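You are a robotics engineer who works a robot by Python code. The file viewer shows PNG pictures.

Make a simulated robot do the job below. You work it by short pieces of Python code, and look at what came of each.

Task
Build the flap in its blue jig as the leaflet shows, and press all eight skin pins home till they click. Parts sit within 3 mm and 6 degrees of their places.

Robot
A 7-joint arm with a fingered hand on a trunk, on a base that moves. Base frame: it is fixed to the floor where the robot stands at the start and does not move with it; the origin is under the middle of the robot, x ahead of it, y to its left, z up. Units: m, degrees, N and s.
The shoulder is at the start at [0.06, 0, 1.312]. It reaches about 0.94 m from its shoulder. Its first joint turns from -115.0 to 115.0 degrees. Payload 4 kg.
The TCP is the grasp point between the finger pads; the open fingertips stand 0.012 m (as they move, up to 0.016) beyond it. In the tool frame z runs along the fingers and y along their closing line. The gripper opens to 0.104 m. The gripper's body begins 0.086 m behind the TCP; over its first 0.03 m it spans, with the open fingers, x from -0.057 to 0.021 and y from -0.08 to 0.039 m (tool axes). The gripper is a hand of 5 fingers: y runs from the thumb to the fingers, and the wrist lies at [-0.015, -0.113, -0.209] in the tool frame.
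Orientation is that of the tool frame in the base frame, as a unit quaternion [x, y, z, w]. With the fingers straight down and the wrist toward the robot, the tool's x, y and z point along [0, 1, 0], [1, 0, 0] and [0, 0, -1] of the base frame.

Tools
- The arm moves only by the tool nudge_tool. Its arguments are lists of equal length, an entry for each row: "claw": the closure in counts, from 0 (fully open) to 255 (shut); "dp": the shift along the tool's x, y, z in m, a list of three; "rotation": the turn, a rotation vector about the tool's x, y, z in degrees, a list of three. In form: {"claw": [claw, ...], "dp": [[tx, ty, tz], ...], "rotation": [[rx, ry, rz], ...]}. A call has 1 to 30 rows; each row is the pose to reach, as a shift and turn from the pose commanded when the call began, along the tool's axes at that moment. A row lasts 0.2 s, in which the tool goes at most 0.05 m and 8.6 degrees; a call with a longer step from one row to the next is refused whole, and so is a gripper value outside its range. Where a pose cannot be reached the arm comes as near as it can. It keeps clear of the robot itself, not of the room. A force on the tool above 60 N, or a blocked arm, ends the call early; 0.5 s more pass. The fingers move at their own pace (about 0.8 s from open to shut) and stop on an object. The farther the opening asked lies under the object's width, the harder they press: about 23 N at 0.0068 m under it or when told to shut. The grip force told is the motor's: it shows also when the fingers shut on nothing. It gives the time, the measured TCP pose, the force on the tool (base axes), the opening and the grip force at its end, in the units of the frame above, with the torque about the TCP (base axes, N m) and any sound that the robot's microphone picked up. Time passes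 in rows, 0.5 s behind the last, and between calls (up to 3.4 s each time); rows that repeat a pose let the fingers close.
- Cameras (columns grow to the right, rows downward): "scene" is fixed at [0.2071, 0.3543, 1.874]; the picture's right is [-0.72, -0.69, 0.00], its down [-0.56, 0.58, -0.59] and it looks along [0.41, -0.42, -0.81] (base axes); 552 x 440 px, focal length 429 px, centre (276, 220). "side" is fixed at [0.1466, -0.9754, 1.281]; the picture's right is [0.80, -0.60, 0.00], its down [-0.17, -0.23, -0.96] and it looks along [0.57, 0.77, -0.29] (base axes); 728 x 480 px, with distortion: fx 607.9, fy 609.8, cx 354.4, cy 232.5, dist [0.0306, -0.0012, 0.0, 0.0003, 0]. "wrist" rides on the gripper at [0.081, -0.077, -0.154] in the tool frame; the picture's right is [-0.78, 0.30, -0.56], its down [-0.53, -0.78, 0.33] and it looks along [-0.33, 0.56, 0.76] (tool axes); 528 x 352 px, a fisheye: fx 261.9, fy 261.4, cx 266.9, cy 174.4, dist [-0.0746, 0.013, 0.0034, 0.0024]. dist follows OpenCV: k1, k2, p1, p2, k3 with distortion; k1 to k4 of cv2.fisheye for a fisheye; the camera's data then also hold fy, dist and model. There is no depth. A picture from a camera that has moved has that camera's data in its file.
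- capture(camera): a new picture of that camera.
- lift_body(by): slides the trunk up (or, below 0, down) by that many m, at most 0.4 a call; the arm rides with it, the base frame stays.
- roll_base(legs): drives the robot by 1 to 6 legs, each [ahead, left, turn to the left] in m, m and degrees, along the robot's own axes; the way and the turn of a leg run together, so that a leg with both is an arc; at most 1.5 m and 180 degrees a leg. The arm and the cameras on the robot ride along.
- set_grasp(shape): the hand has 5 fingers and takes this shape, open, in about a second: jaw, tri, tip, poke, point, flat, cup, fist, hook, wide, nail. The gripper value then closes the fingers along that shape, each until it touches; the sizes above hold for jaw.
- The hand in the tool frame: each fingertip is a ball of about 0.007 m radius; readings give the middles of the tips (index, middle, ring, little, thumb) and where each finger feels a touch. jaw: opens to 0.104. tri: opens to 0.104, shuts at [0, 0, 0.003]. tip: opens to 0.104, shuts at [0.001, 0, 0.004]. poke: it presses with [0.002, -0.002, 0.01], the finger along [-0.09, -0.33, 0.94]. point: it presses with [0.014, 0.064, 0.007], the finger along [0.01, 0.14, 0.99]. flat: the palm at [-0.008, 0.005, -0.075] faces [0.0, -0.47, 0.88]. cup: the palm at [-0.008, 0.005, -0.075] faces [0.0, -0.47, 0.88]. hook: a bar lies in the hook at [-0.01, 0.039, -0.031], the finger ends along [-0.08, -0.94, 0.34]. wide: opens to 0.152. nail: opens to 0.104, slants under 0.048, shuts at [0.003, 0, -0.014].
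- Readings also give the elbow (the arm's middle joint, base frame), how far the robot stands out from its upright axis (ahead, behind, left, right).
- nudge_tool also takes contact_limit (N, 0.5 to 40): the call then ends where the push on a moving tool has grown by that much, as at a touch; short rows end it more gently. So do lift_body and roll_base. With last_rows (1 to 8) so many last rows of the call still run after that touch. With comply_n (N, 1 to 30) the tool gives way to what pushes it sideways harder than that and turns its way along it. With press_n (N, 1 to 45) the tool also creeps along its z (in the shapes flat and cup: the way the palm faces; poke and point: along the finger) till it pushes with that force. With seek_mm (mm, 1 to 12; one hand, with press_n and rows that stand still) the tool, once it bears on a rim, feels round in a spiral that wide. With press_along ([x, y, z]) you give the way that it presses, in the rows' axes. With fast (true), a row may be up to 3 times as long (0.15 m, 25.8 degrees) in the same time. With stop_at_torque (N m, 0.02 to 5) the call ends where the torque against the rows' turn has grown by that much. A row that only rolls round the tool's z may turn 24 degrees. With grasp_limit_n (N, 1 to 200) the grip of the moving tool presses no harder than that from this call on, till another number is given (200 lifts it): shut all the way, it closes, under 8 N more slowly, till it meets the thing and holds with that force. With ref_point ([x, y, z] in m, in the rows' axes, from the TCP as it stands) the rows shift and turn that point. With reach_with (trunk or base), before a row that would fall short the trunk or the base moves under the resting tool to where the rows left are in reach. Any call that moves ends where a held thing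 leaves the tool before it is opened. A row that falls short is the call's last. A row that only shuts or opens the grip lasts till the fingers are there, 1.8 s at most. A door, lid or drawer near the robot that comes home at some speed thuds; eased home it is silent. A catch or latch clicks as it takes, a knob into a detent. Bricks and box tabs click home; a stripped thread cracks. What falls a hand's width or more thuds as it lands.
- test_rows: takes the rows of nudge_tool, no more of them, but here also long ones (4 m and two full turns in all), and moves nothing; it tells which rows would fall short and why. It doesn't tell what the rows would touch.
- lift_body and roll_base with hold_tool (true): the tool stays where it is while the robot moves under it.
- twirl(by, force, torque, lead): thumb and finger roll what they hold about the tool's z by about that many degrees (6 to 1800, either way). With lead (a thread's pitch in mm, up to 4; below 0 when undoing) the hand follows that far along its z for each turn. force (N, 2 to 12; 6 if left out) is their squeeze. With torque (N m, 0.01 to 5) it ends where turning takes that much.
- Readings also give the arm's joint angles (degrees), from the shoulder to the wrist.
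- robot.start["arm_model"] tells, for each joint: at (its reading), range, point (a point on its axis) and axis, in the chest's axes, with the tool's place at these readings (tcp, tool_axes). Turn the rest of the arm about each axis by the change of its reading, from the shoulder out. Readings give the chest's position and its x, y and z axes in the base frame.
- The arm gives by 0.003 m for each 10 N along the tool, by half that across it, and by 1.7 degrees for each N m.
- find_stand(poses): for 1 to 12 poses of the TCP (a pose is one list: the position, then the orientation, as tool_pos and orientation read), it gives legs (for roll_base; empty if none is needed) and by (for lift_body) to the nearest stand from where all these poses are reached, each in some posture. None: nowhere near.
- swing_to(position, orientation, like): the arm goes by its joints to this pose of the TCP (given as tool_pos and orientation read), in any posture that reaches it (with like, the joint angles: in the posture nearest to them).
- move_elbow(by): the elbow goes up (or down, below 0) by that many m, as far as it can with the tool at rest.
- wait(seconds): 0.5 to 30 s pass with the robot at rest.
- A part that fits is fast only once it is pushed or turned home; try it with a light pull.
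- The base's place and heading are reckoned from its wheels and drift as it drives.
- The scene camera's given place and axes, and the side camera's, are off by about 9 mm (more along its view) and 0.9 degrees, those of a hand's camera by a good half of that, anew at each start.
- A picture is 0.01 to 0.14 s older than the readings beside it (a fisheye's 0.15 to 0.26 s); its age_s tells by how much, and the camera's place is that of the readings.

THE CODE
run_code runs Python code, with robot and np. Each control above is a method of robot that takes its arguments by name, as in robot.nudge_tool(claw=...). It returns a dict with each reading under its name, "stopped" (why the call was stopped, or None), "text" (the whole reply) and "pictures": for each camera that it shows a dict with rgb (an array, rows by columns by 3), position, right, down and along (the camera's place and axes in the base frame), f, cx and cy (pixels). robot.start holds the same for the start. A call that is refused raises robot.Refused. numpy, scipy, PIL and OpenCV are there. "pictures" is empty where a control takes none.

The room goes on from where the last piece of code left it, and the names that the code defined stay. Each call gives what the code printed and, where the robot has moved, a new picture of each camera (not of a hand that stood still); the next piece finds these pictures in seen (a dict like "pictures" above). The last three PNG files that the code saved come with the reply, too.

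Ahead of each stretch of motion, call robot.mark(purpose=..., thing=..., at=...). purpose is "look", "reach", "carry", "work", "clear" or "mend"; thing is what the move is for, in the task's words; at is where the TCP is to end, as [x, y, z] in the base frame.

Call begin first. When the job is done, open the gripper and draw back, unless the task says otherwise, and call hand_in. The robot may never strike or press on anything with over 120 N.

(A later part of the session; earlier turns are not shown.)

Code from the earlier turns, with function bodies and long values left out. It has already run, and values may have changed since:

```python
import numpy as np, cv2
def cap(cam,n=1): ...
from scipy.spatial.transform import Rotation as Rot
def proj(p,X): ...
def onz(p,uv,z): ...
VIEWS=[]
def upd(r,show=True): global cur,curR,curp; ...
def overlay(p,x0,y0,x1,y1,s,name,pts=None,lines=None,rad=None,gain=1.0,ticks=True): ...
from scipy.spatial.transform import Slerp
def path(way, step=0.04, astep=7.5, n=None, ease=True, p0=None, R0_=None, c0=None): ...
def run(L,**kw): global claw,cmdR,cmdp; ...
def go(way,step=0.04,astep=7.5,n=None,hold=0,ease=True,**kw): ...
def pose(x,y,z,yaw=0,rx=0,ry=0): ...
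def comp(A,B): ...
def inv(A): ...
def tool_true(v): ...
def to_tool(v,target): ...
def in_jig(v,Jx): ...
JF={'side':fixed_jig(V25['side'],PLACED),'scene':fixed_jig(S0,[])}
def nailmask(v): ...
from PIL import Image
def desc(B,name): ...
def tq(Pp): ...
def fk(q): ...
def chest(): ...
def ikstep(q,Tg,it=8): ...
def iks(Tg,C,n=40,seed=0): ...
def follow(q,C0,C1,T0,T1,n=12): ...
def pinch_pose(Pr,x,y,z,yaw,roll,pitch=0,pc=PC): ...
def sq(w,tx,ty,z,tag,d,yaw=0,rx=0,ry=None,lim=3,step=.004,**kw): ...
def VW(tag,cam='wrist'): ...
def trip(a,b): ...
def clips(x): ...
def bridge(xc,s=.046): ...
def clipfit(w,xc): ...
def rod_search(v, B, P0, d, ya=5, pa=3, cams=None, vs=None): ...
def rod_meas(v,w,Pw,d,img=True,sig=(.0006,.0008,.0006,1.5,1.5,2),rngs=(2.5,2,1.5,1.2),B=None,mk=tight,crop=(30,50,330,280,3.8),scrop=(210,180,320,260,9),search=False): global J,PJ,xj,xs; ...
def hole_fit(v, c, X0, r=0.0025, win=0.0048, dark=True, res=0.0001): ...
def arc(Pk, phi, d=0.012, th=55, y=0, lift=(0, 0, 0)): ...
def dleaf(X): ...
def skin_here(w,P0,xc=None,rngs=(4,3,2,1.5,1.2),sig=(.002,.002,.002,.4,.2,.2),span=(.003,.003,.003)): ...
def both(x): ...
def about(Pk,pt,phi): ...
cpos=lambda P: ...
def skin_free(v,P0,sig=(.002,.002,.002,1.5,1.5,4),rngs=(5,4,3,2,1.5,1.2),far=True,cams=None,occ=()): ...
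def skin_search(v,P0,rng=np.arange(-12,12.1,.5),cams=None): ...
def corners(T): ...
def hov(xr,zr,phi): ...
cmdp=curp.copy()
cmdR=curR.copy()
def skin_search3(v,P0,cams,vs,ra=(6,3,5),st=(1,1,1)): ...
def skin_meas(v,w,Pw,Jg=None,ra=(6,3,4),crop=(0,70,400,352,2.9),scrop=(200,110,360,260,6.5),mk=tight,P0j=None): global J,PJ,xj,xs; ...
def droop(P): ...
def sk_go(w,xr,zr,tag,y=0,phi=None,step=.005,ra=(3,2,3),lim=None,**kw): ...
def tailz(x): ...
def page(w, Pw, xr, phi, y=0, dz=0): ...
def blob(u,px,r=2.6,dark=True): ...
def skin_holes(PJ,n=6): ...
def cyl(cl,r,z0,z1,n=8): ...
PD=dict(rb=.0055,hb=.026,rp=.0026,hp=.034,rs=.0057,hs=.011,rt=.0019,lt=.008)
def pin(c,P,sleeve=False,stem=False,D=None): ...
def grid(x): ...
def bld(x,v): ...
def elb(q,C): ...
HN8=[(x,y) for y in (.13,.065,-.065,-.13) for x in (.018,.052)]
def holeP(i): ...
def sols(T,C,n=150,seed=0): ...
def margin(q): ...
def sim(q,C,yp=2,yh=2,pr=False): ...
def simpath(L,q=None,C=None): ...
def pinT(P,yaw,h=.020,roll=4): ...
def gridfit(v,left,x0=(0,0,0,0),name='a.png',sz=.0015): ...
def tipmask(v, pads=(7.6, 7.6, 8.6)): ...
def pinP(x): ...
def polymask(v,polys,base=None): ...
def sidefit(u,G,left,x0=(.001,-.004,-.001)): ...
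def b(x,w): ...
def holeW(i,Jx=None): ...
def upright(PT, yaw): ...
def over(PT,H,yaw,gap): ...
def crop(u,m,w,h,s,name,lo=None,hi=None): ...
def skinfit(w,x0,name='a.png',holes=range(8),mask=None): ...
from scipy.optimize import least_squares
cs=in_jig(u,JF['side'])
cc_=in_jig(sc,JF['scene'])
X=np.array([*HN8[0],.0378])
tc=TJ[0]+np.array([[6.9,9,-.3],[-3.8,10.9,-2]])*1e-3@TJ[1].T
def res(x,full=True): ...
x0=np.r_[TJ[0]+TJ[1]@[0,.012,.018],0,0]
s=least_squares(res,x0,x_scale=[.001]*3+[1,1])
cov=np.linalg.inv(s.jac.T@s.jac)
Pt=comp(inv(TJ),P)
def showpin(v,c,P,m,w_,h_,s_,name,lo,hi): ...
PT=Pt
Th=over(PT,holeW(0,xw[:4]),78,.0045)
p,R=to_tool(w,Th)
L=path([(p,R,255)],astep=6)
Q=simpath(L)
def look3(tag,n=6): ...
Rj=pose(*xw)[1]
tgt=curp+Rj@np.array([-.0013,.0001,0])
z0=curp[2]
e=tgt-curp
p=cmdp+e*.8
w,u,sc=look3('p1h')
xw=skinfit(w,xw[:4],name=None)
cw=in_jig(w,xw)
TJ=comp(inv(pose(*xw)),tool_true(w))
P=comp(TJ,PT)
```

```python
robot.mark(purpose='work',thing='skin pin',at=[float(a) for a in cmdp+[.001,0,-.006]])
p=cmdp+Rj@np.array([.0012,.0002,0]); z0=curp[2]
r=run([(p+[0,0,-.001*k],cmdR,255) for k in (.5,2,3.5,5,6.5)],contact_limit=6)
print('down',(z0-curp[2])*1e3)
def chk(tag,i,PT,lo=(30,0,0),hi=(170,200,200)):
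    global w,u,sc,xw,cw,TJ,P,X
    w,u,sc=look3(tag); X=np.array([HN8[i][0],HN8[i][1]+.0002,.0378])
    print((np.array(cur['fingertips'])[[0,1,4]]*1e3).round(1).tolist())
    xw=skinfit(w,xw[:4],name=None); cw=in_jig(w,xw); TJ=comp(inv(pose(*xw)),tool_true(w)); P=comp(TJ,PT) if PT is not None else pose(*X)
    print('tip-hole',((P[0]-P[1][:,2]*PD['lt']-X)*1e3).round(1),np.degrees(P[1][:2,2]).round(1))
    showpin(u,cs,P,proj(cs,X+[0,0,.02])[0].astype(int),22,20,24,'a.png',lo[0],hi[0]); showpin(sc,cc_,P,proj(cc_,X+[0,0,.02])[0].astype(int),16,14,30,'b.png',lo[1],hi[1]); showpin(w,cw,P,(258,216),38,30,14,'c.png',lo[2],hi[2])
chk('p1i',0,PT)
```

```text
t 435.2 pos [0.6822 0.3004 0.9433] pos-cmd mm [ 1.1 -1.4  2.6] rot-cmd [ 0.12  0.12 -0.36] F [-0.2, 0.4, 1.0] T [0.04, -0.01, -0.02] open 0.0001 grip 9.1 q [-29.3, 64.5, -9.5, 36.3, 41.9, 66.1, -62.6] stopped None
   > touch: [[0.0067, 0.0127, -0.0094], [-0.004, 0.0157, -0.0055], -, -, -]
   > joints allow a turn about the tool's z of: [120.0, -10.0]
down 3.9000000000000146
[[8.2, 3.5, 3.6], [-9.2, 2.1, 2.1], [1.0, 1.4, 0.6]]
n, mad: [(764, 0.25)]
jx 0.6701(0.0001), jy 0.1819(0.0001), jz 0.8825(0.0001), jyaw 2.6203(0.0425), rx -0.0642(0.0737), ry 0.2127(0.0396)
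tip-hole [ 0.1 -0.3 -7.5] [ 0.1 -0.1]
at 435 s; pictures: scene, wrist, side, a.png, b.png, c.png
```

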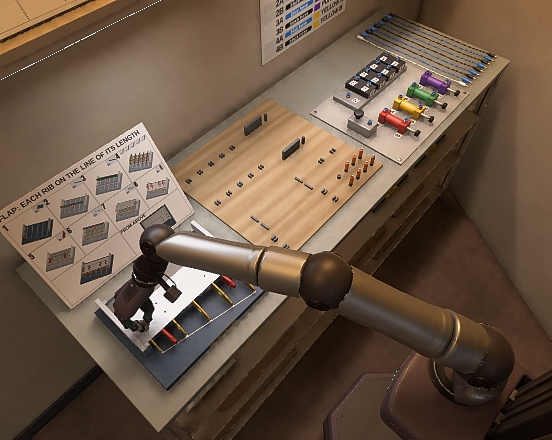

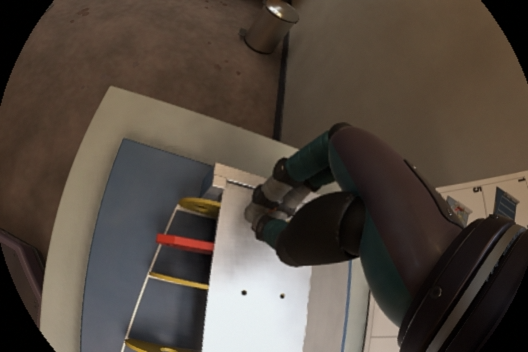

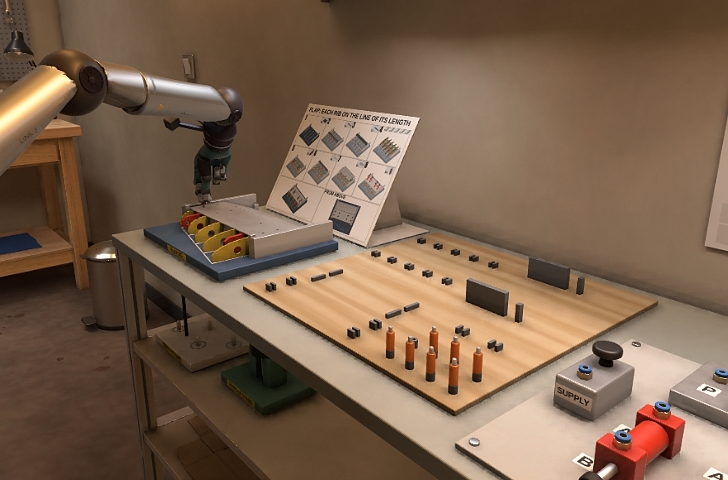

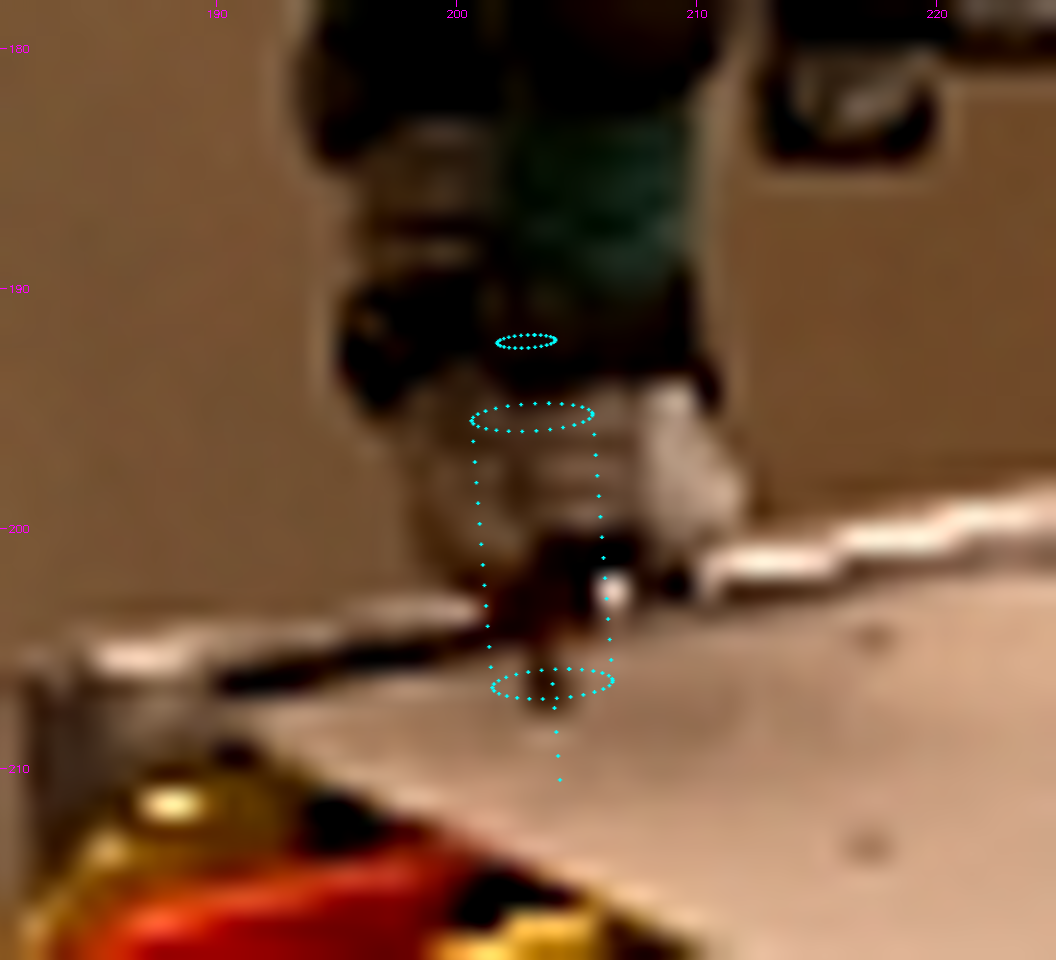

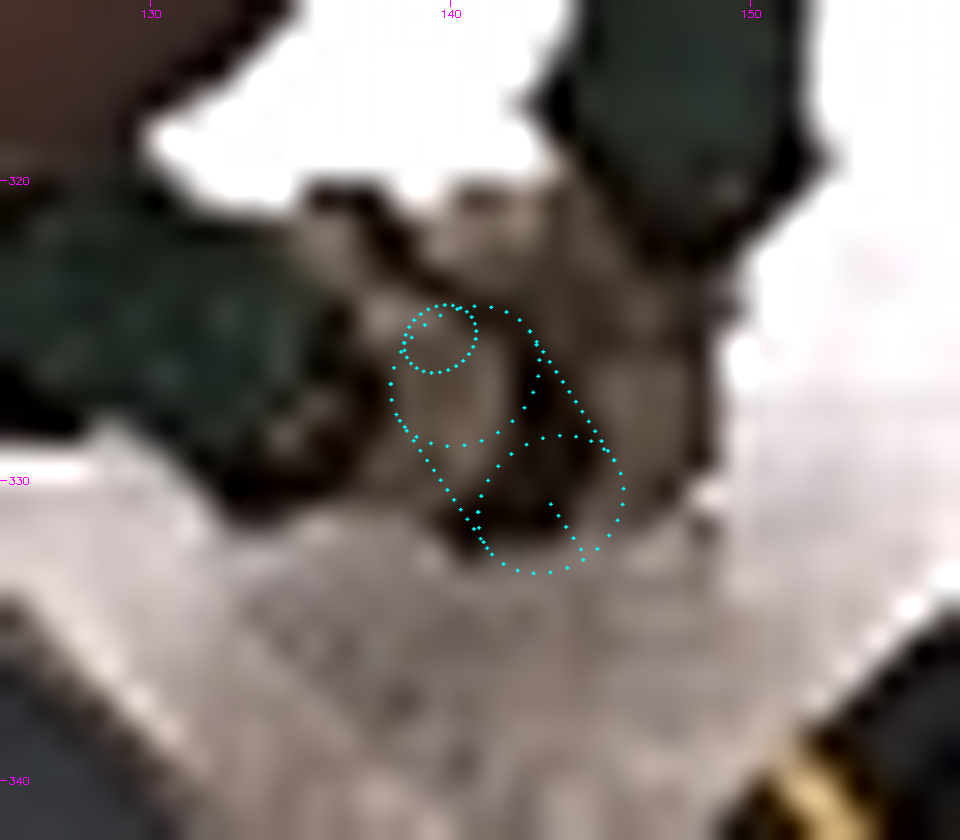

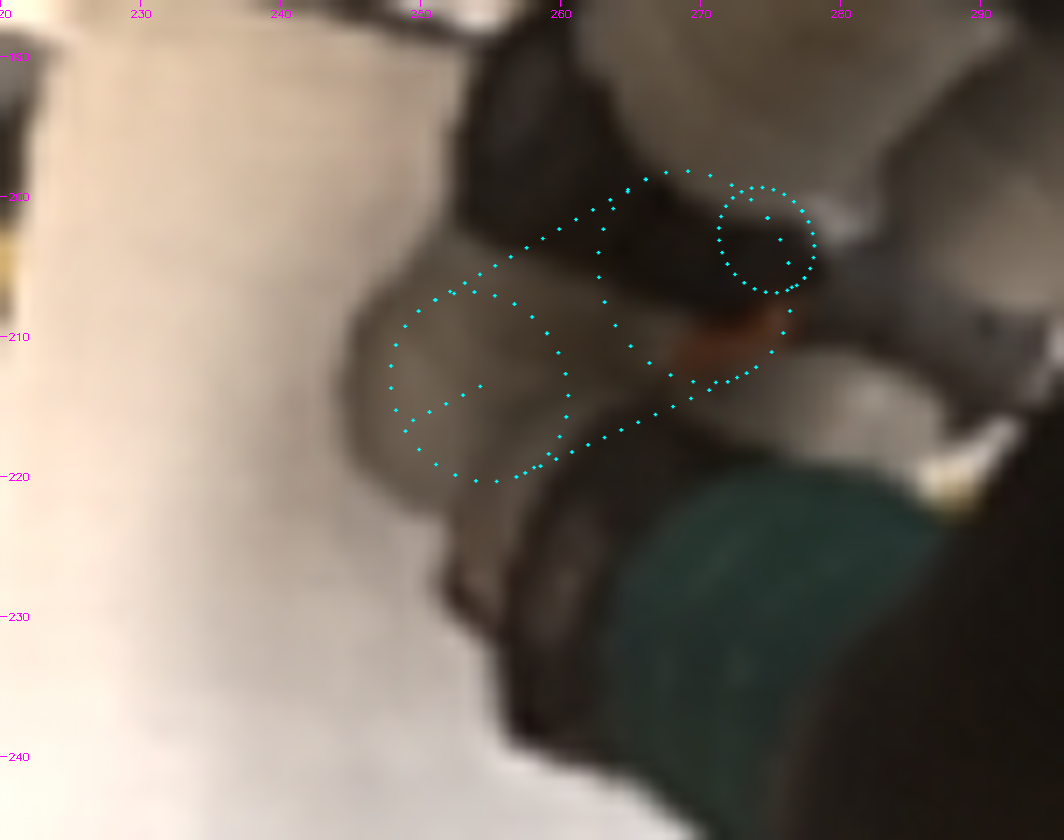

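```python
def sidecrop(tags,m=(204,201),w_=9,h_=11,s=26,lo=25,hi=175,cam='side',name='a.png'):
    ims=[]
    for t in tags:
        im=VW(t,cam)['rgb'][m[1]-h_:m[1]+h_,m[0]-w_:m[0]+w_].astype(np.float32); im=np.clip((im-lo)/(hi-lo),0,1)**.8*255
        ims.append(cv2.resize(im.astype(np.uint8),None,fx=s,fy=s,interpolation=cv2.INTER_NEAREST))
    Image.fromarray(np.hstack(ims)).save(name)
sidecrop(['p1g','p1h','p1i'])
for t in ['p1f','p1g','p1h','p1i']:
    print(t); print(VW(t,'side')['rgb'][199:209,199:210,1])
crop(w,(272,205),22,20,24,'b.png',lo=10,hi=110);
print(cur['text'].split('\n')[2:5])
```

```text
p1f
[[ 73  73  72  72  72  72  73  72  64  67  68]
 [ 73  73  71  72  71  71  68  67  60  64  83]
 [ 71  70  67  66  70  82  91 102 107 113 126]
 [ 88  96  98 113 115 116 116 150 145 158 161]
 [108 101  98 111 125 121 114  86  56  65  76]
 [ 67  55  48  33  51  61  71  86  88  98 107]
 [ 58  67  79  89  95  99 102 108 109 114 119]
 [109 107 105 103 105 103 104 107 107 113 119]
 [109 105 106 104  88  86 109 112 105 112 118]
 [110 106 106 107 108 110 110 112 108 111 114]]
p1g
[[ 75  76  52  34  41  40  43  69  71  71  70]
 [ 74  75  63  35  39  36  38  63  66  70  84]
 [ 72  71  70  62  51  47  91 101 105 111 127]
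 [ 83  86  88 105  75  46 104 140 129 136 133]
 [101  91  93 101  76  49  88  84  54  59  63]
 [ 53  52  51  33  46  65  70  81  84  92  96]
 [ 45  62  73  82  88  98  97 102 104 104 104]
 [101 101  98  99  98  98 101  99 104 102 102]
 [105 104  97  96  80  79  99  99 106 107 101]
 [107 107 107 100 101 102 101 103 107 107 103]]
p1h
[[ 60  58  55  38  19  19  16  16  33  48  69]
 [ 35  48  32  22  25  22  60  88  47  52  88]
 [ 72  55  36  28  35  35  68 121 109 114 131]
 [ 81  66  42  39  41  37  65 140 126 130 127]
 [ 98  82  48  44  36  38  52  81  52  58  59]
 [ 48  43  34  37  46  63  72  82  84  91  96]
 [ 46  58  69  73  52  85  99 101 102 102 104]
 [ 96  96  89  81  47  79  98  97  96  98  98]
 [ 92  93  87  86  65  73  96  94  92  93  94]
 [ 92  95  91  93 100 101 100 103  93  93  99]]
p1i
[[ 58  66  68  55  58  67  81  68  62  87  97]
 [ 52  63  70  68  40  29  35  26  34  65  79]
 [ 50  47  50  50  25  17  15  19  33  53  53]
 [ 64  39  37  22  19  21  25 140  53  32  24]
 [107 101  37  17  18  24  21  86  60  69  70]
 [ 46  29  24  22  31  52  57  78  81  89  95]
 [ 45  56  66  73  46  75  93 100  98  99 100]
 [ 94  91  89  82  38  59  90  95  95  96  96]
 [ 94  91  87  84  60  68  92  92  91  91  91]
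 [ 95  94  91  94 101 100  93  92  91  92  91]]
['orientation: [0.104, 0.993, -0.022, -0.053]', 'force: [-0.2, 0.4, 1.0]', 'torque: [0.04, -0.01, -0.02]']
at 435 s; pictures: a.png, b.png
```

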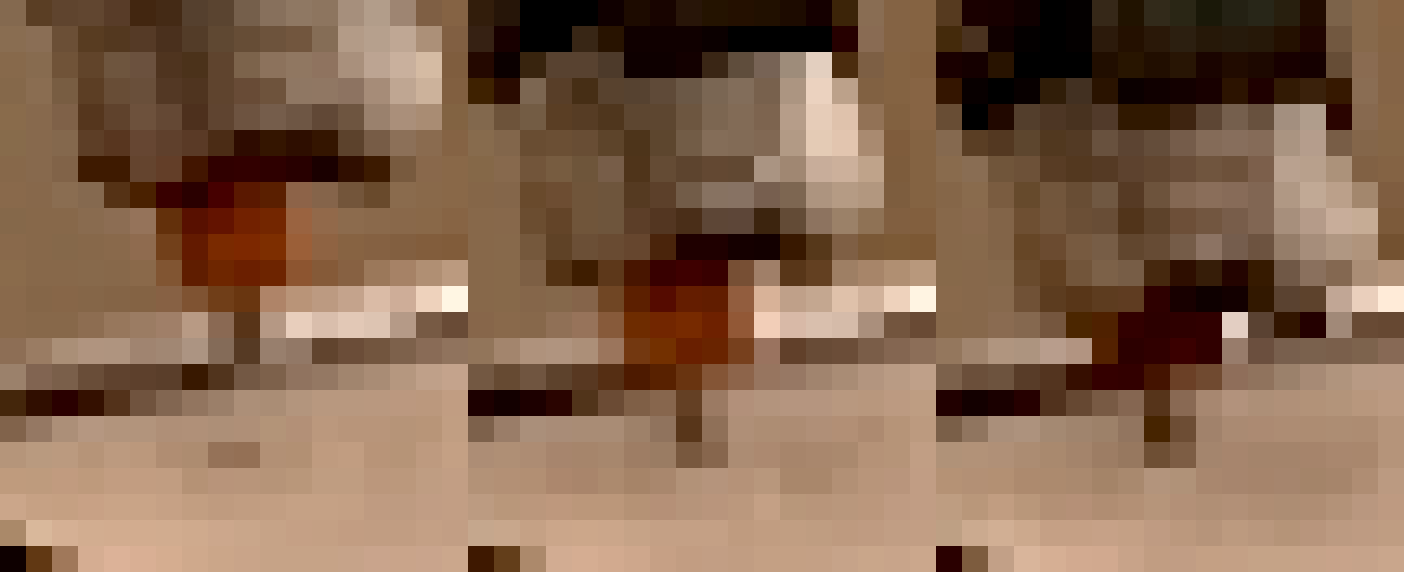

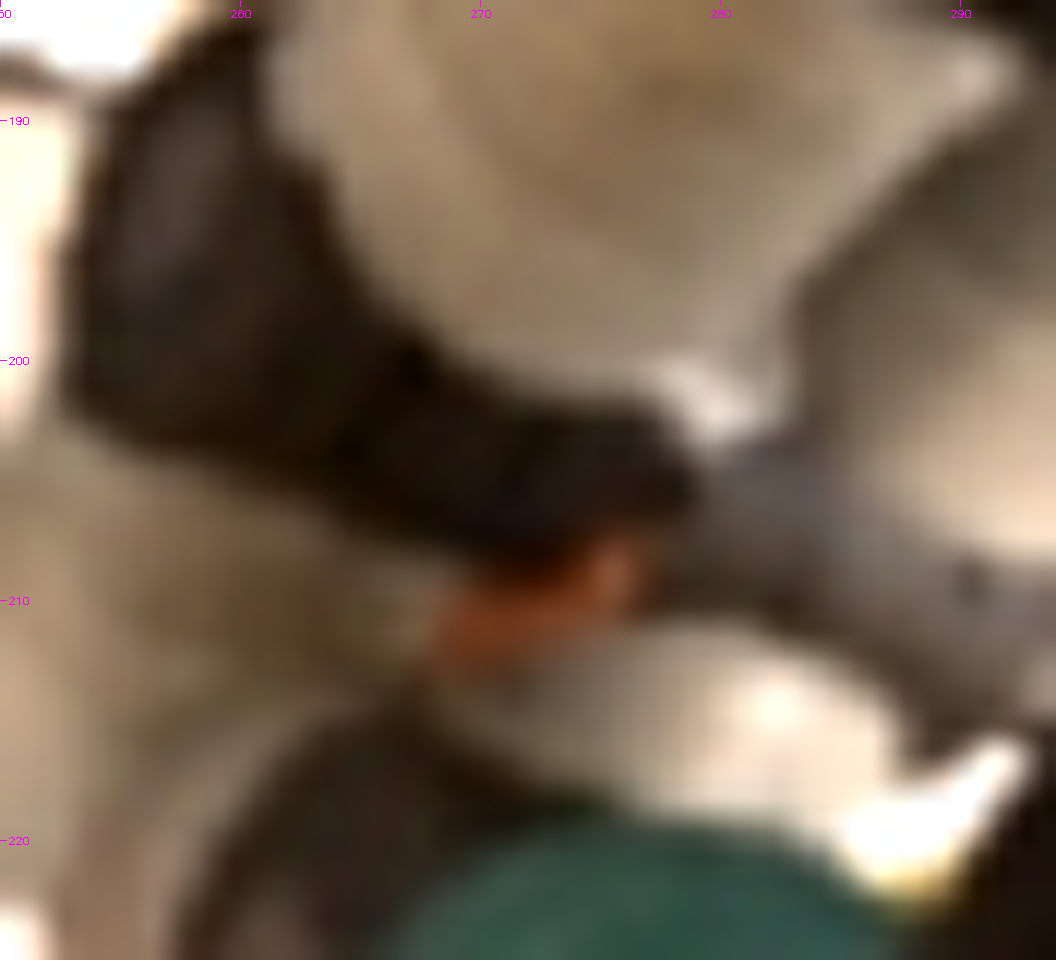

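```python
print(VW('p1f','side')['rgb'][193:202,201:212,1])
for t in ['p1f','p1g','p1h','p1i']:
    w_=VW(t); xj_=w_['jig']; c_=in_jig(w_,xj_); T_=comp(inv(pose(*xj_)),tool_true(w_)); P_=comp(T_,PT)
    print(t,'axis px',[proj(cs,P_[0]+P_[1][:,2]*h)[0].round(2).tolist() for h in (.005,0,-.005,-.0095)])
    for i in range(8):
        X_=np.array([HN8[i][0],HN8[i][1]+.0002,.0378]); px=proj(c_,X_)[0]
        if 5<px[0]<520 and 5<px[1]<345:
            g=w_['rgb'][int(px[1])-6:int(px[1])+7,int(px[0])-6:int(px[0])+7].mean(2)
            if min(g[0].min(),g[-1].min(),g[:,0].min(),g[:,-1].min())>90:
                b_=blob(w_,px,r=3.8); print('    hole',i,px.round(1),((onz(c_,b_,.0378)-X_)*1e3).round(2)[:2])
```

```text
[[ 56  56  41  52  69  80  81  77  71  72  72]
 [ 39  41  35  47  56  64  61  65  73  72  72]
 [ 26  24  29  43  24  46  27  59  72  72  72]
 [ 75  76  71  53  32  37  46  63  69  71  72]
 [ 74  74  74  61  42  43  48  59  68  70  72]
 [ 72  72  73  71  61  59  61  73  71  70  72]
 [ 72  72  72  72  73  72  64  67  68  66  65]
 [ 71  72  71  71  68  67  60  64  83  97 107]
 [ 67  66  70  82  91 102 107 113 126 133 161]]
p1f axis px [[206.23, 195.63], [206.74, 197.55], [207.26, 199.47], [207.72, 201.19]]
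    hole 0 [237.  232.4] [-0.24 -0.15]
    hole 2 [285.7 288.7] [-0.14 -0.14]
    hole 5 [372.5 341.4] [-0.64  0.26]
p1g axis px [[203.88, 199.29], [204.05, 201.41], [204.21, 203.52], [204.36, 205.42]]
    hole 2 [236.6 292. ] [0.35 0.  ]
    hole 3 [273.7 295.8] [ 0.24 -0.  ]
p1h axis px [[203.14, 202.79], [203.31, 204.91], [203.47, 207.02], [203.62, 208.91]]
    hole 2 [243.4 292.5] [0.44 0.04]
    hole 3 [281.2 296. ] [0.13 0.02]
p1i axis px [[203.85, 204.37], [204.01, 206.48], [204.17, 208.58], [204.31, 210.48]]
    hole 2 [243.6 292.9] [0.43 0.1 ]
    hole 3 [282.  296.4] [0.24 0.07]
at 435 s; pictures: none, as the robot has not moved
```

```python
robot.mark(purpose='mend',thing='skin pin',at=[float(a) for a in curp+[0,0,.006]])
p=cmdp+[0,0,.0026+.0055]
r=go([(p,None,255)],n=3,hold=1)
PT2=(PT[0]+PT[1][:,2]*.006,PT[1])
chk('p1j',0,PT2)
print(u['rgb'][196:209,199:210,1]); print([proj(cs,P[0]+P[1][:,2]*h)[0].round(2).tolist() for h in (.005,0,-.005,-.0095)])
```

```text
t 436.3 pos [0.6809 0.3007 0.95  ] pos-cmd mm [-0.2 -1.1  1.2] rot-cmd [ 0.11  0.   -0.36] F [0.1, -0.1, -0.7] T [-0.03, 0.01, 0.01] open 0.0001 grip 8.5 q [-29.4, 63.8, -9.6, 36.5, 41.7, 66.6, -62.2] stopped None
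   > touch: [-, [-0.004, 0.0146, -0.0063], -, -, -]
   > joints allow a turn about the tool's z of: [120.0, -10.0]
[[8.0, 2.5, 2.8], [-9.2, 2.1, 2.1], [1.0, 1.4, 0.6]]
n, mad: [(781, 0.24)]
jx 0.6700(0.0001), jy 0.1804(0.0001), jz 0.8829(0.0001), jyaw 2.6718(0.0430), rx -0.0690(0.0750), ry 0.1832(0.0399)
tip-hole [-1.  -0.4  4.7] [ 0.1 -0. ]
[[ 65  69  50  47  59  69  76  66  80 104 117]
 [ 56  64  59  41  39  56  38  27  64  90  98]
 [ 52  55  58  35  19  20  18  18  44  52  66]
 [ 51  40  41  18  24  27  51  39  37  45  64]
 [ 66  29  17  15  24  32  75  68  65  70  86]
 [ 73  39  15  19  21  58  95 104 110 115 126]
 [ 86  92  82  29  64 113 115 141 133 137 132]
 [101  88  84  31  66 104 102  83  53  59  61]
 [ 50  42  39  34  43  59  66  82  84  92  96]
 [ 45  61  70  78  80  97  99 102 101 103 102]
 [ 99  94  94  96  96  98 103  96  97  99  97]
 [ 95  94  94  89  71  79  99  93  93  94 100]
 [102  95  94  96  99 101 108 107 100 100 106]]
[[203.01, 199.28], [203.17, 201.4], [203.34, 203.52], [203.49, 205.42]]
at 436 s; pictures: scene, wrist, side, a.png, b.png, c.png
```

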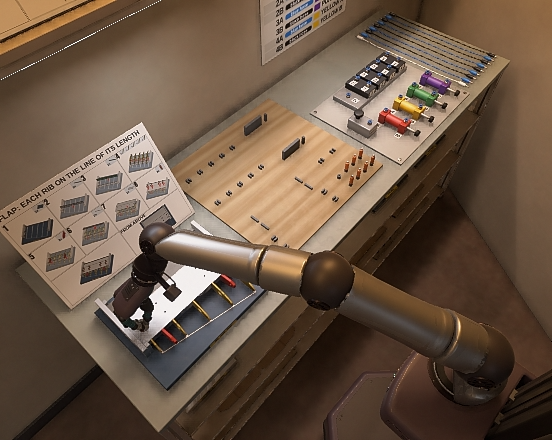

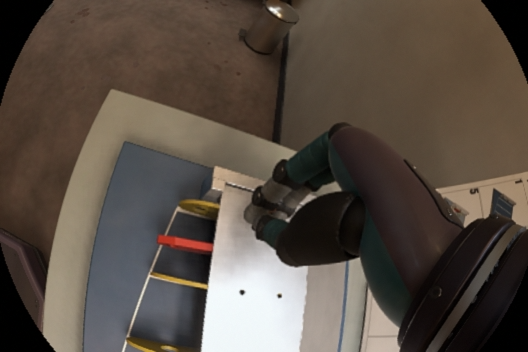

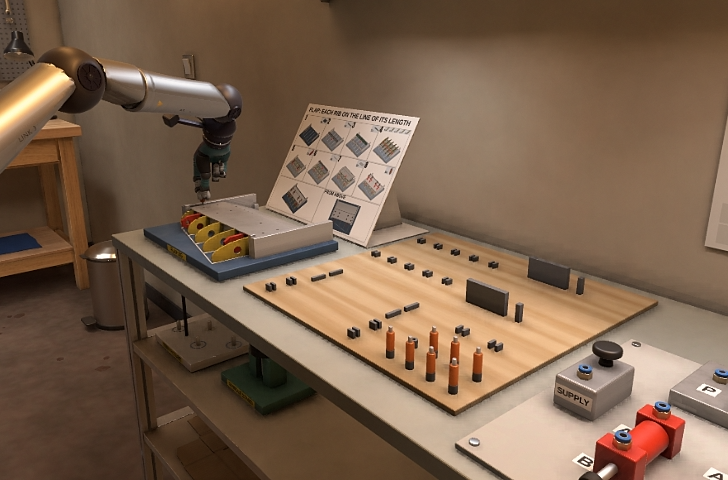

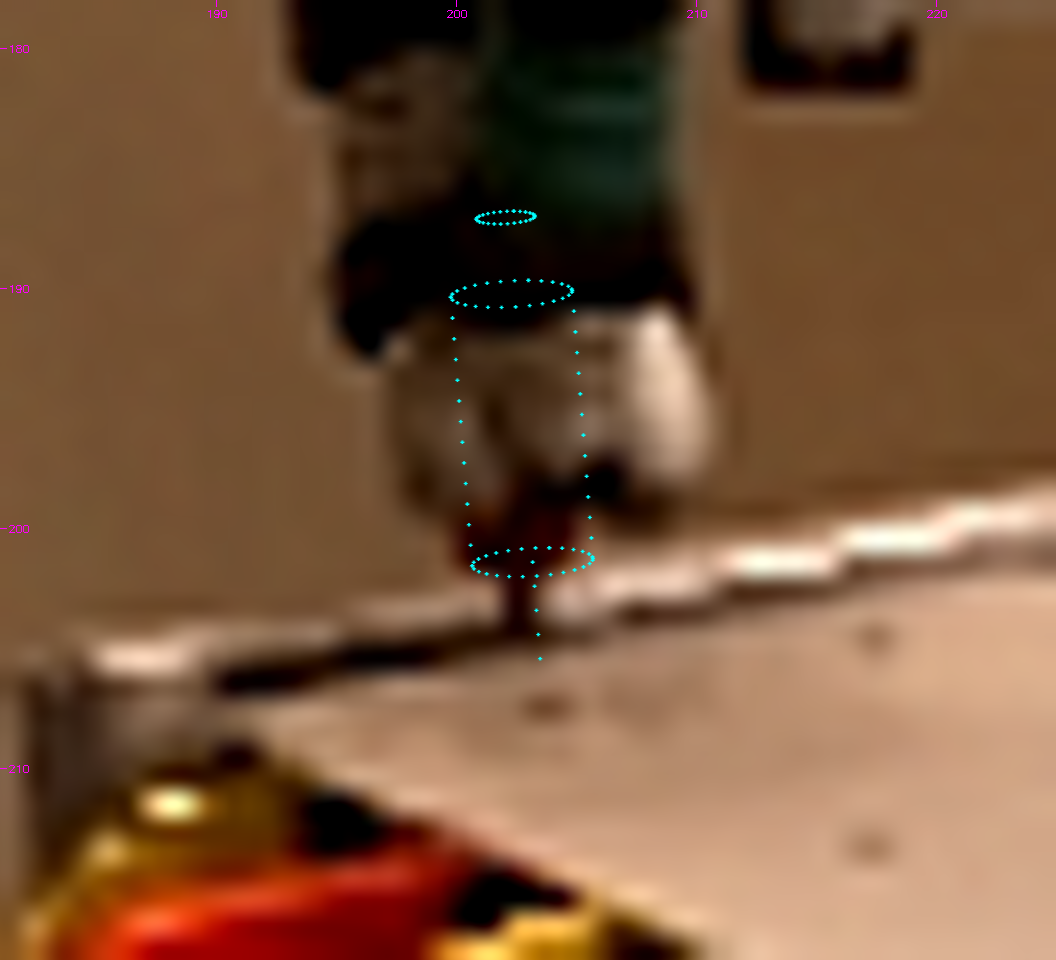

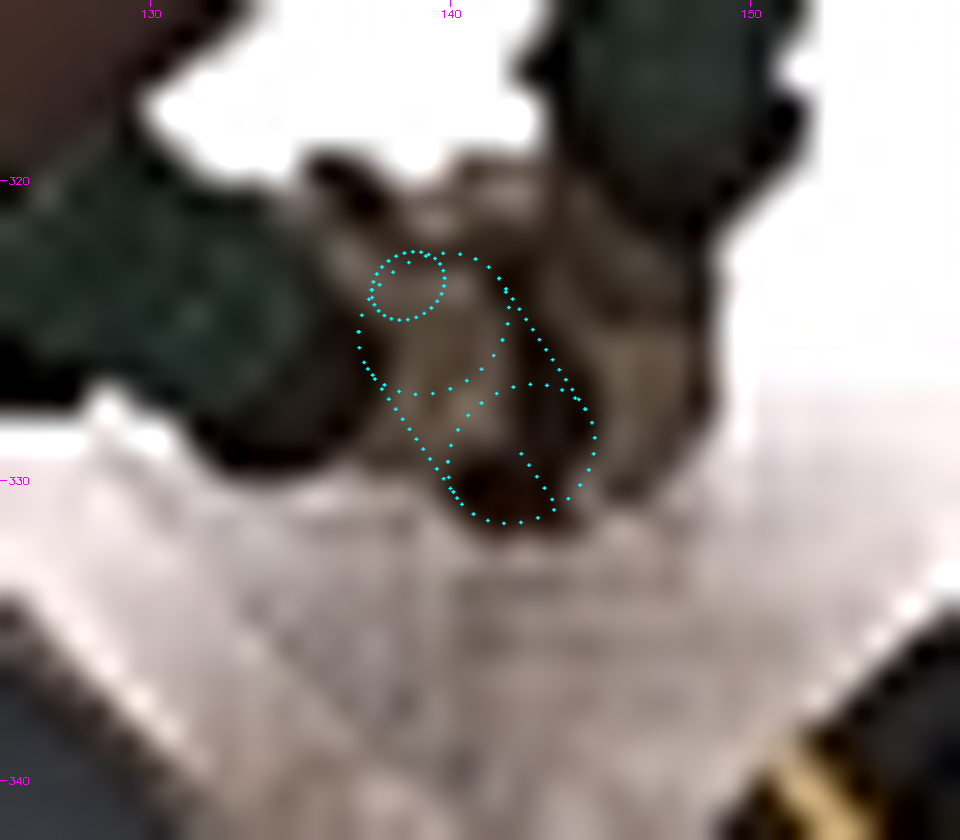

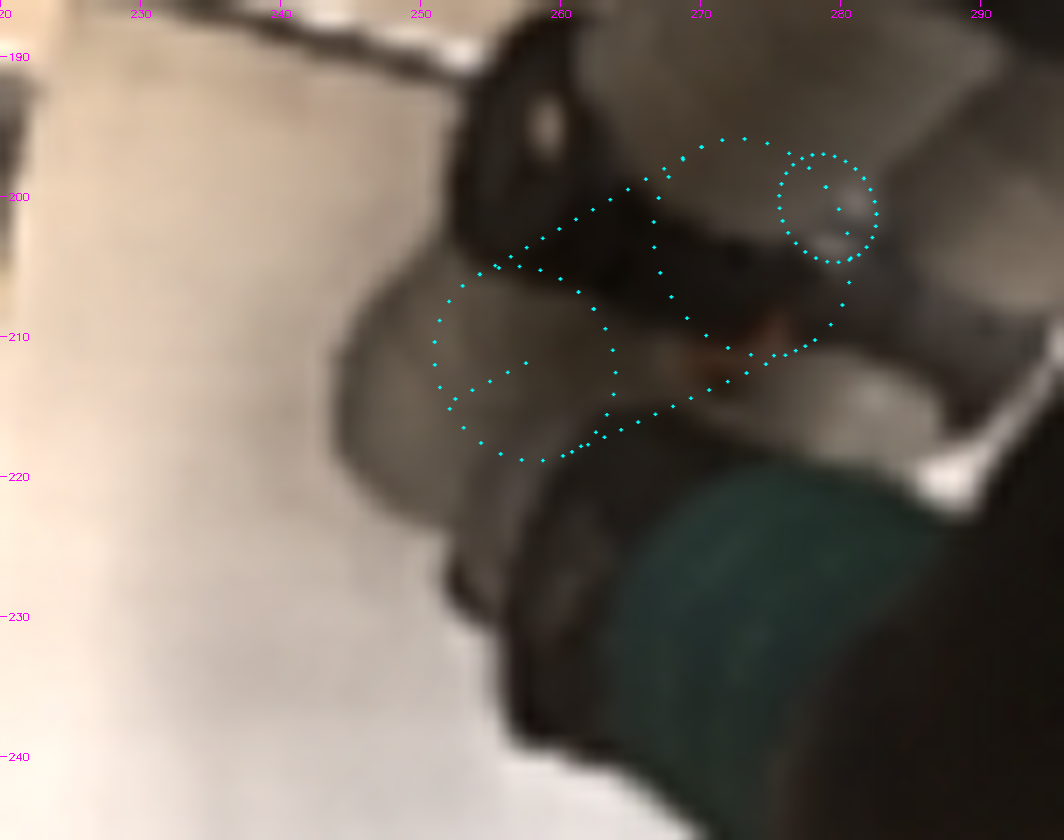

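```python
OBS2=dict(TJ=TJ,u=202.85,v=203.0)
PT3=(PT2[0]+[.0007,.0015,0],PT2[1])
Th=over(PT3,holeW(0,xw[:4]),-8,.004); p,R=to_tool(w,Th); p=p+[0,0,.0005]
R0c=cmdR.copy(); sl=Slerp([0,1],Rot.from_matrix([cmdR,R])); c0=cmdp+cmdR@PT3[0]; c1=p+R@PT3[0]
way=[(c0*(1-a)+c1*a-sl(a).as_matrix()@PT3[0]+[0,0,.003*np.sin(np.pi*a)],sl(a).as_matrix(),255) for a in (.25,.5,.75,1)]
L=path(way,astep=6); Q=simpath(L); print(len(L)); print(Q[::2].round())
```

```text
17
[[-30.  63. -10.  38.  42.  65. -61.   0.]
 [-32.  59. -12.  46.  42.  57. -54.   0.]
 [-36.  55. -16.  53.  42.  49. -45.   0.]
 [-41.  53. -21.  58.  42.  43. -33.   0.]
 [-47.  53. -28.  61.  40.  39. -20.   0.]
 [-53.  54. -35.  63.  38.  38.  -4.   0.]
 [-58.  57. -44.  62.  36.  39.  11.   0.]
 [-63.  60. -51.  60.  34.  44.  27.   0.]
 [-64.  63. -55.  58.  33.  47.  36.   0.]]
at 436 s; pictures: none, as the robot has not moved
```

```python
robot.mark(purpose='mend',thing='skin pin',at=[float(a) for a in p])
r=go(way,astep=6,hold=3)
chk('p1k',0,PT3)
print(u['rgb'][196:209,199:210,1]); print([proj(cs,P[0]+P[1][:,2]*h)[0].round(2).tolist() for h in (.0336,.005,0,-.005,-.0095)])
```

```text
t 440.4 pos [0.6688 0.3138 0.951 ] pos-cmd mm [-1.  -1.1  2.2] rot-cmd [-0.19  0.38 -0.09] F [0.0, 0.0, -0.2] T [0.0, -0.02, 0.02] open 0.0001 grip 8.5 q [-63.7, 62.2, -53.8, 58.0, 31.9, 47.2, 36.3] stopped None
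   > mean force: [-0.08, 0.3, 0.14]
   > touch: [-, [-0.0033, 0.0148, -0.0058], -, -, -]
   > joints allow a turn about the tool's z of: [40.0, -110.0]
[[8.0, 2.5, 2.8], [-9.2, 2.1, 2.1], [-0.2, 0.8, -0.1]]
n, mad: [(920, 0.24)]
jx 0.6697(0.0001), jy 0.1812(0.0001), jz 0.8818(0.0001), jyaw 2.8007(0.0268), rx 0.0963(0.0456), ry 0.0898(0.0517)
tip-hole [ 1.5 -0.2  5.2] [0.2 0.2]
[[ 69  74  68  66  65  65  26  21  37  62  75]
 [ 66  72  75  71  60  51  44  75  76  74  72]
 [ 57  62  68  55  31  27  42  78  70  70  71]
 [ 52  47  51  27  25  44  56  80  67  68  68]
 [ 41  52  44  22  36  50  58  77  61  67  84]
 [ 71  71  38  22  37  46  45  95 116 120 127]
 [ 88  99 102 109  64  54 113 156 150 158 157]
 [112 107 111 111  65  53 111  81  55  64  73]
 [ 62  63  64  39  40  60  77  89  93 103 113]
 [ 46  67  78  87  85  92 110 117 118 118 121]
 [ 95  96 101  98 102 104 107 113 114 116 118]
 [ 93  93  98  93  77  82 105 108 112 114 115]
 [ 94 100  97  99 102 106 109 111 118 119 116]]
[[203.02, 186.67], [203.98, 198.9], [204.14, 201.02], [204.31, 203.14], [204.45, 205.04]]
at 440 s; pictures: scene, wrist, side, a.png, b.png, c.png
```

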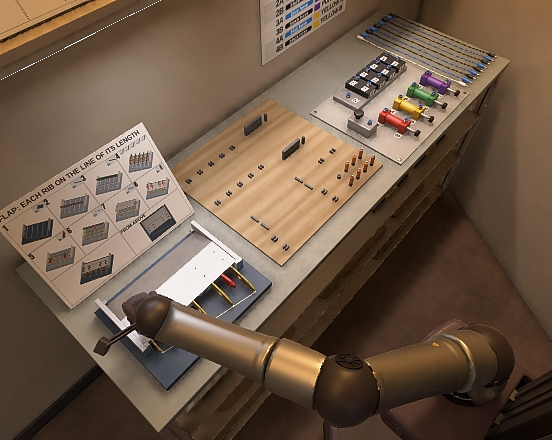

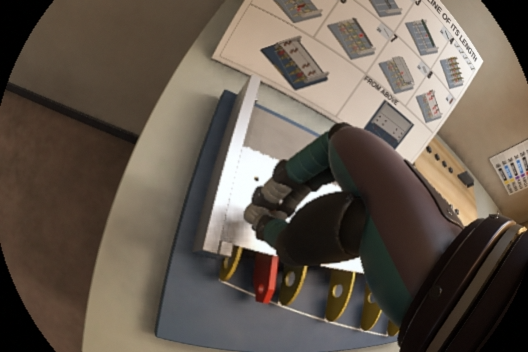

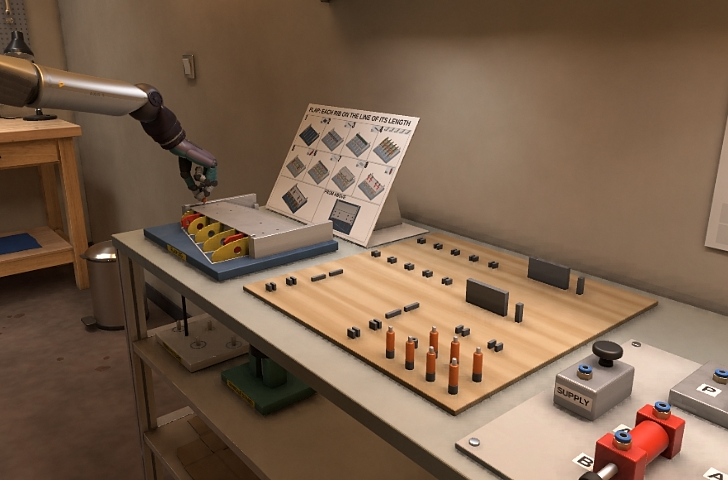

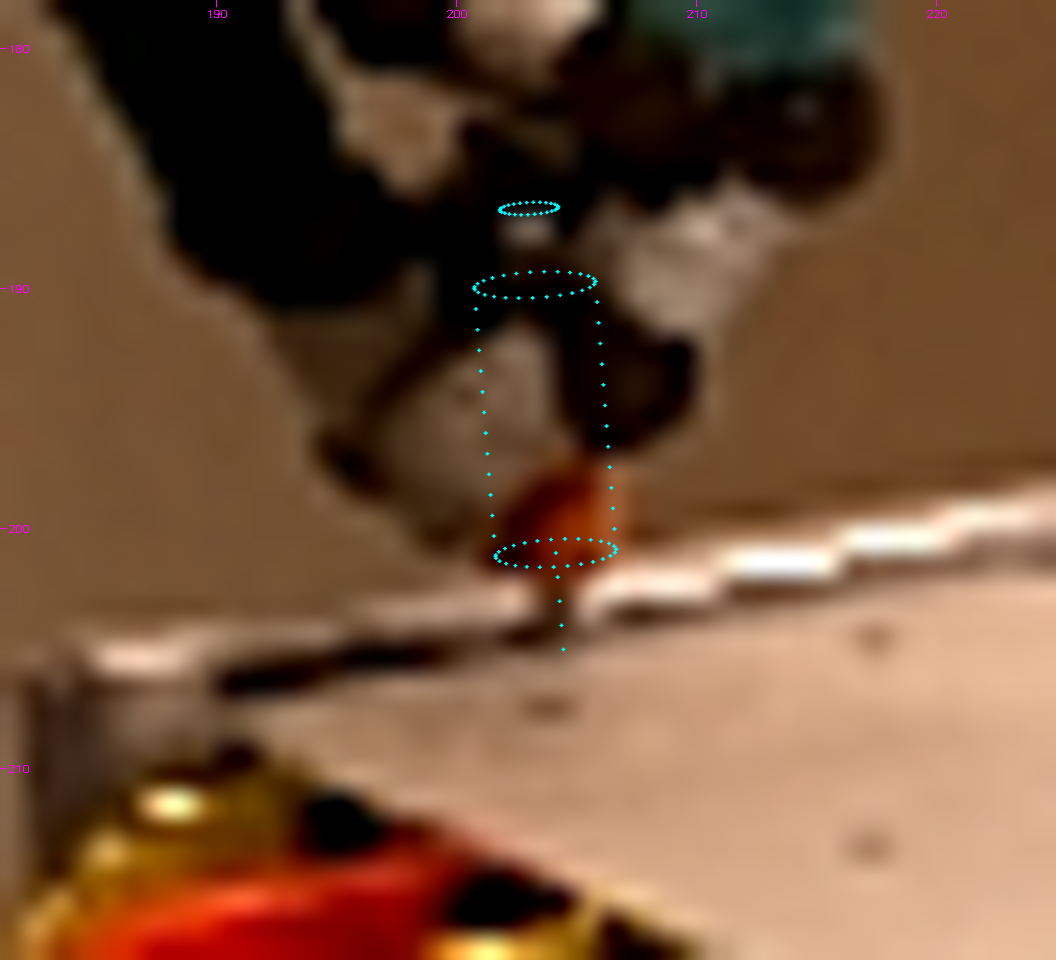

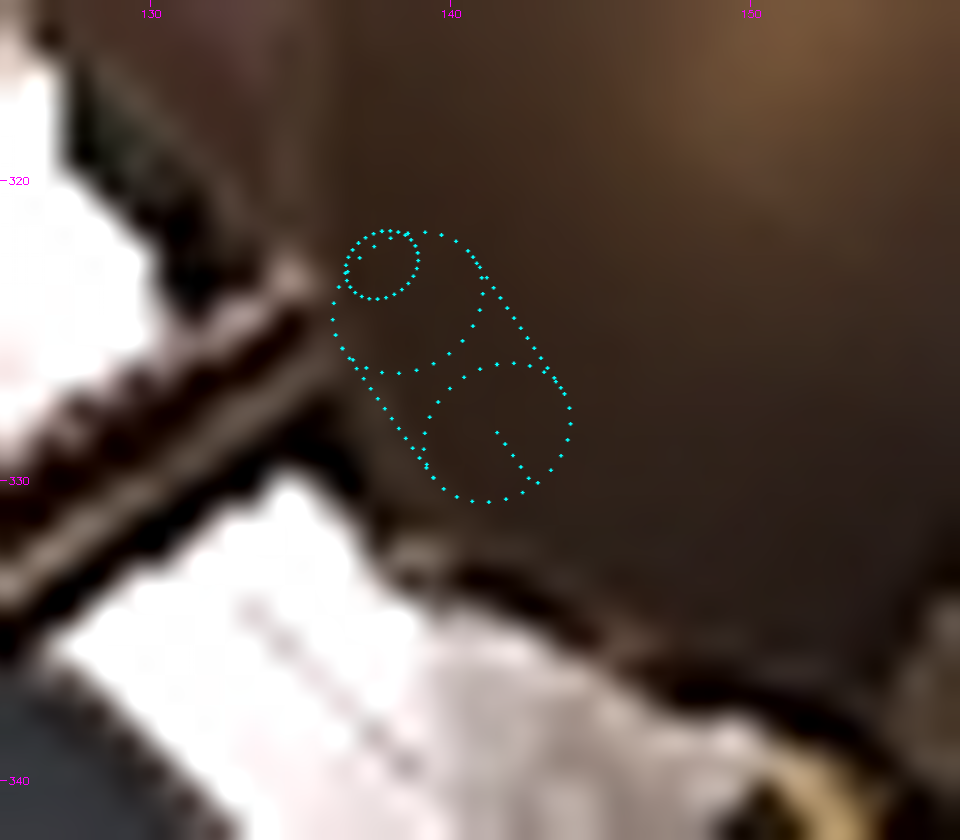

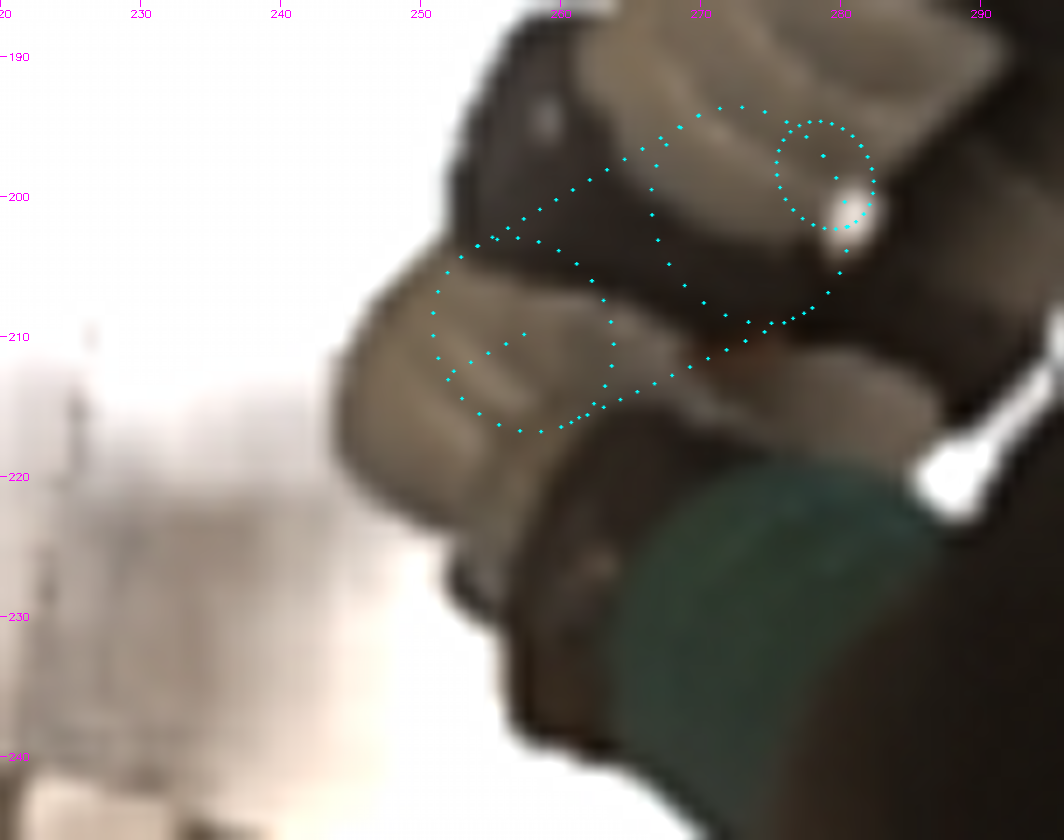

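```python
PT4=(PT3[0]+[0,-.0005,.0004],PT3[1])
robot.mark(purpose='carry',thing='skin pin',at=[float(a) for a in curp+[-.001,0,-.012]])
p=cmdp+pose(*xw)[1]@np.array([-.001,.0001,-.003])
r=go([(p,None,255)],n=2,hold=2)
chk('p1l',0,PT4)
print(u['rgb'][200:209,199:210,1]); print([proj(cs,P[0]+P[1][:,2]*h)[0].round(2).tolist() for h in (0,-.005,-.0095)])
```

```text
t 441.3 pos [0.6686 0.3136 0.9479] pos-cmd mm [-0.2 -1.3  2.1] rot-cmd [-0.19  0.38 -0.09] F [-0.1, 0.0, 0.5] T [-0.01, 0.04, 0.02] open 0.0001 grip 9.0 q [-63.9, 62.2, -53.7, 58.3, 31.9, 46.8, 36.3] stopped None
   > mean force: [-0.05, 0.37, -0.14]
   > touch: [-, [-0.0039, 0.0144, -0.0066], -, -, -]
   > joints allow a turn about the tool's z of: [40.0, -120.0]
[[8.0, 2.5, 2.8], [-9.2, 2.1, 2.1], [-0.2, 0.8, -0.1]]
n, mad: [(923, 0.26)]
jx 0.6710(0.0001), jy 0.1821(0.0001), jz 0.8823(0.0001), jyaw 2.7809(0.0272), rx 0.0651(0.0449), ry 0.0973(0.0511)
tip-hole [-0.1  0.1  2.2] [0.2 0.3]
[[ 56  49  40  33  27  47  56  73  64  70  86]
 [  7  38  43  24  35  52  49 108 120 123 131]
 [ 90  94  58  48  47  54  56 155 149 158 157]
 [114 101  97  61  49  78  90  81  53  64  74]
 [ 65  63  60  50  56  69  77  88  90 102 113]
 [ 44  65  73  83  57  79 111 116 114 117 121]
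 [ 91  99  93  97  65  83 109 116 115 116 117]
 [ 90  95  90  88  75  86 106 111 110 113 114]
 [ 90  95  95  95 103 106 109 118 113 113 114]]
[[203.54, 202.34], [203.7, 204.45], [203.85, 206.36]]
at 441 s; pictures: scene, wrist, side, a.png, b.png, c.png
```

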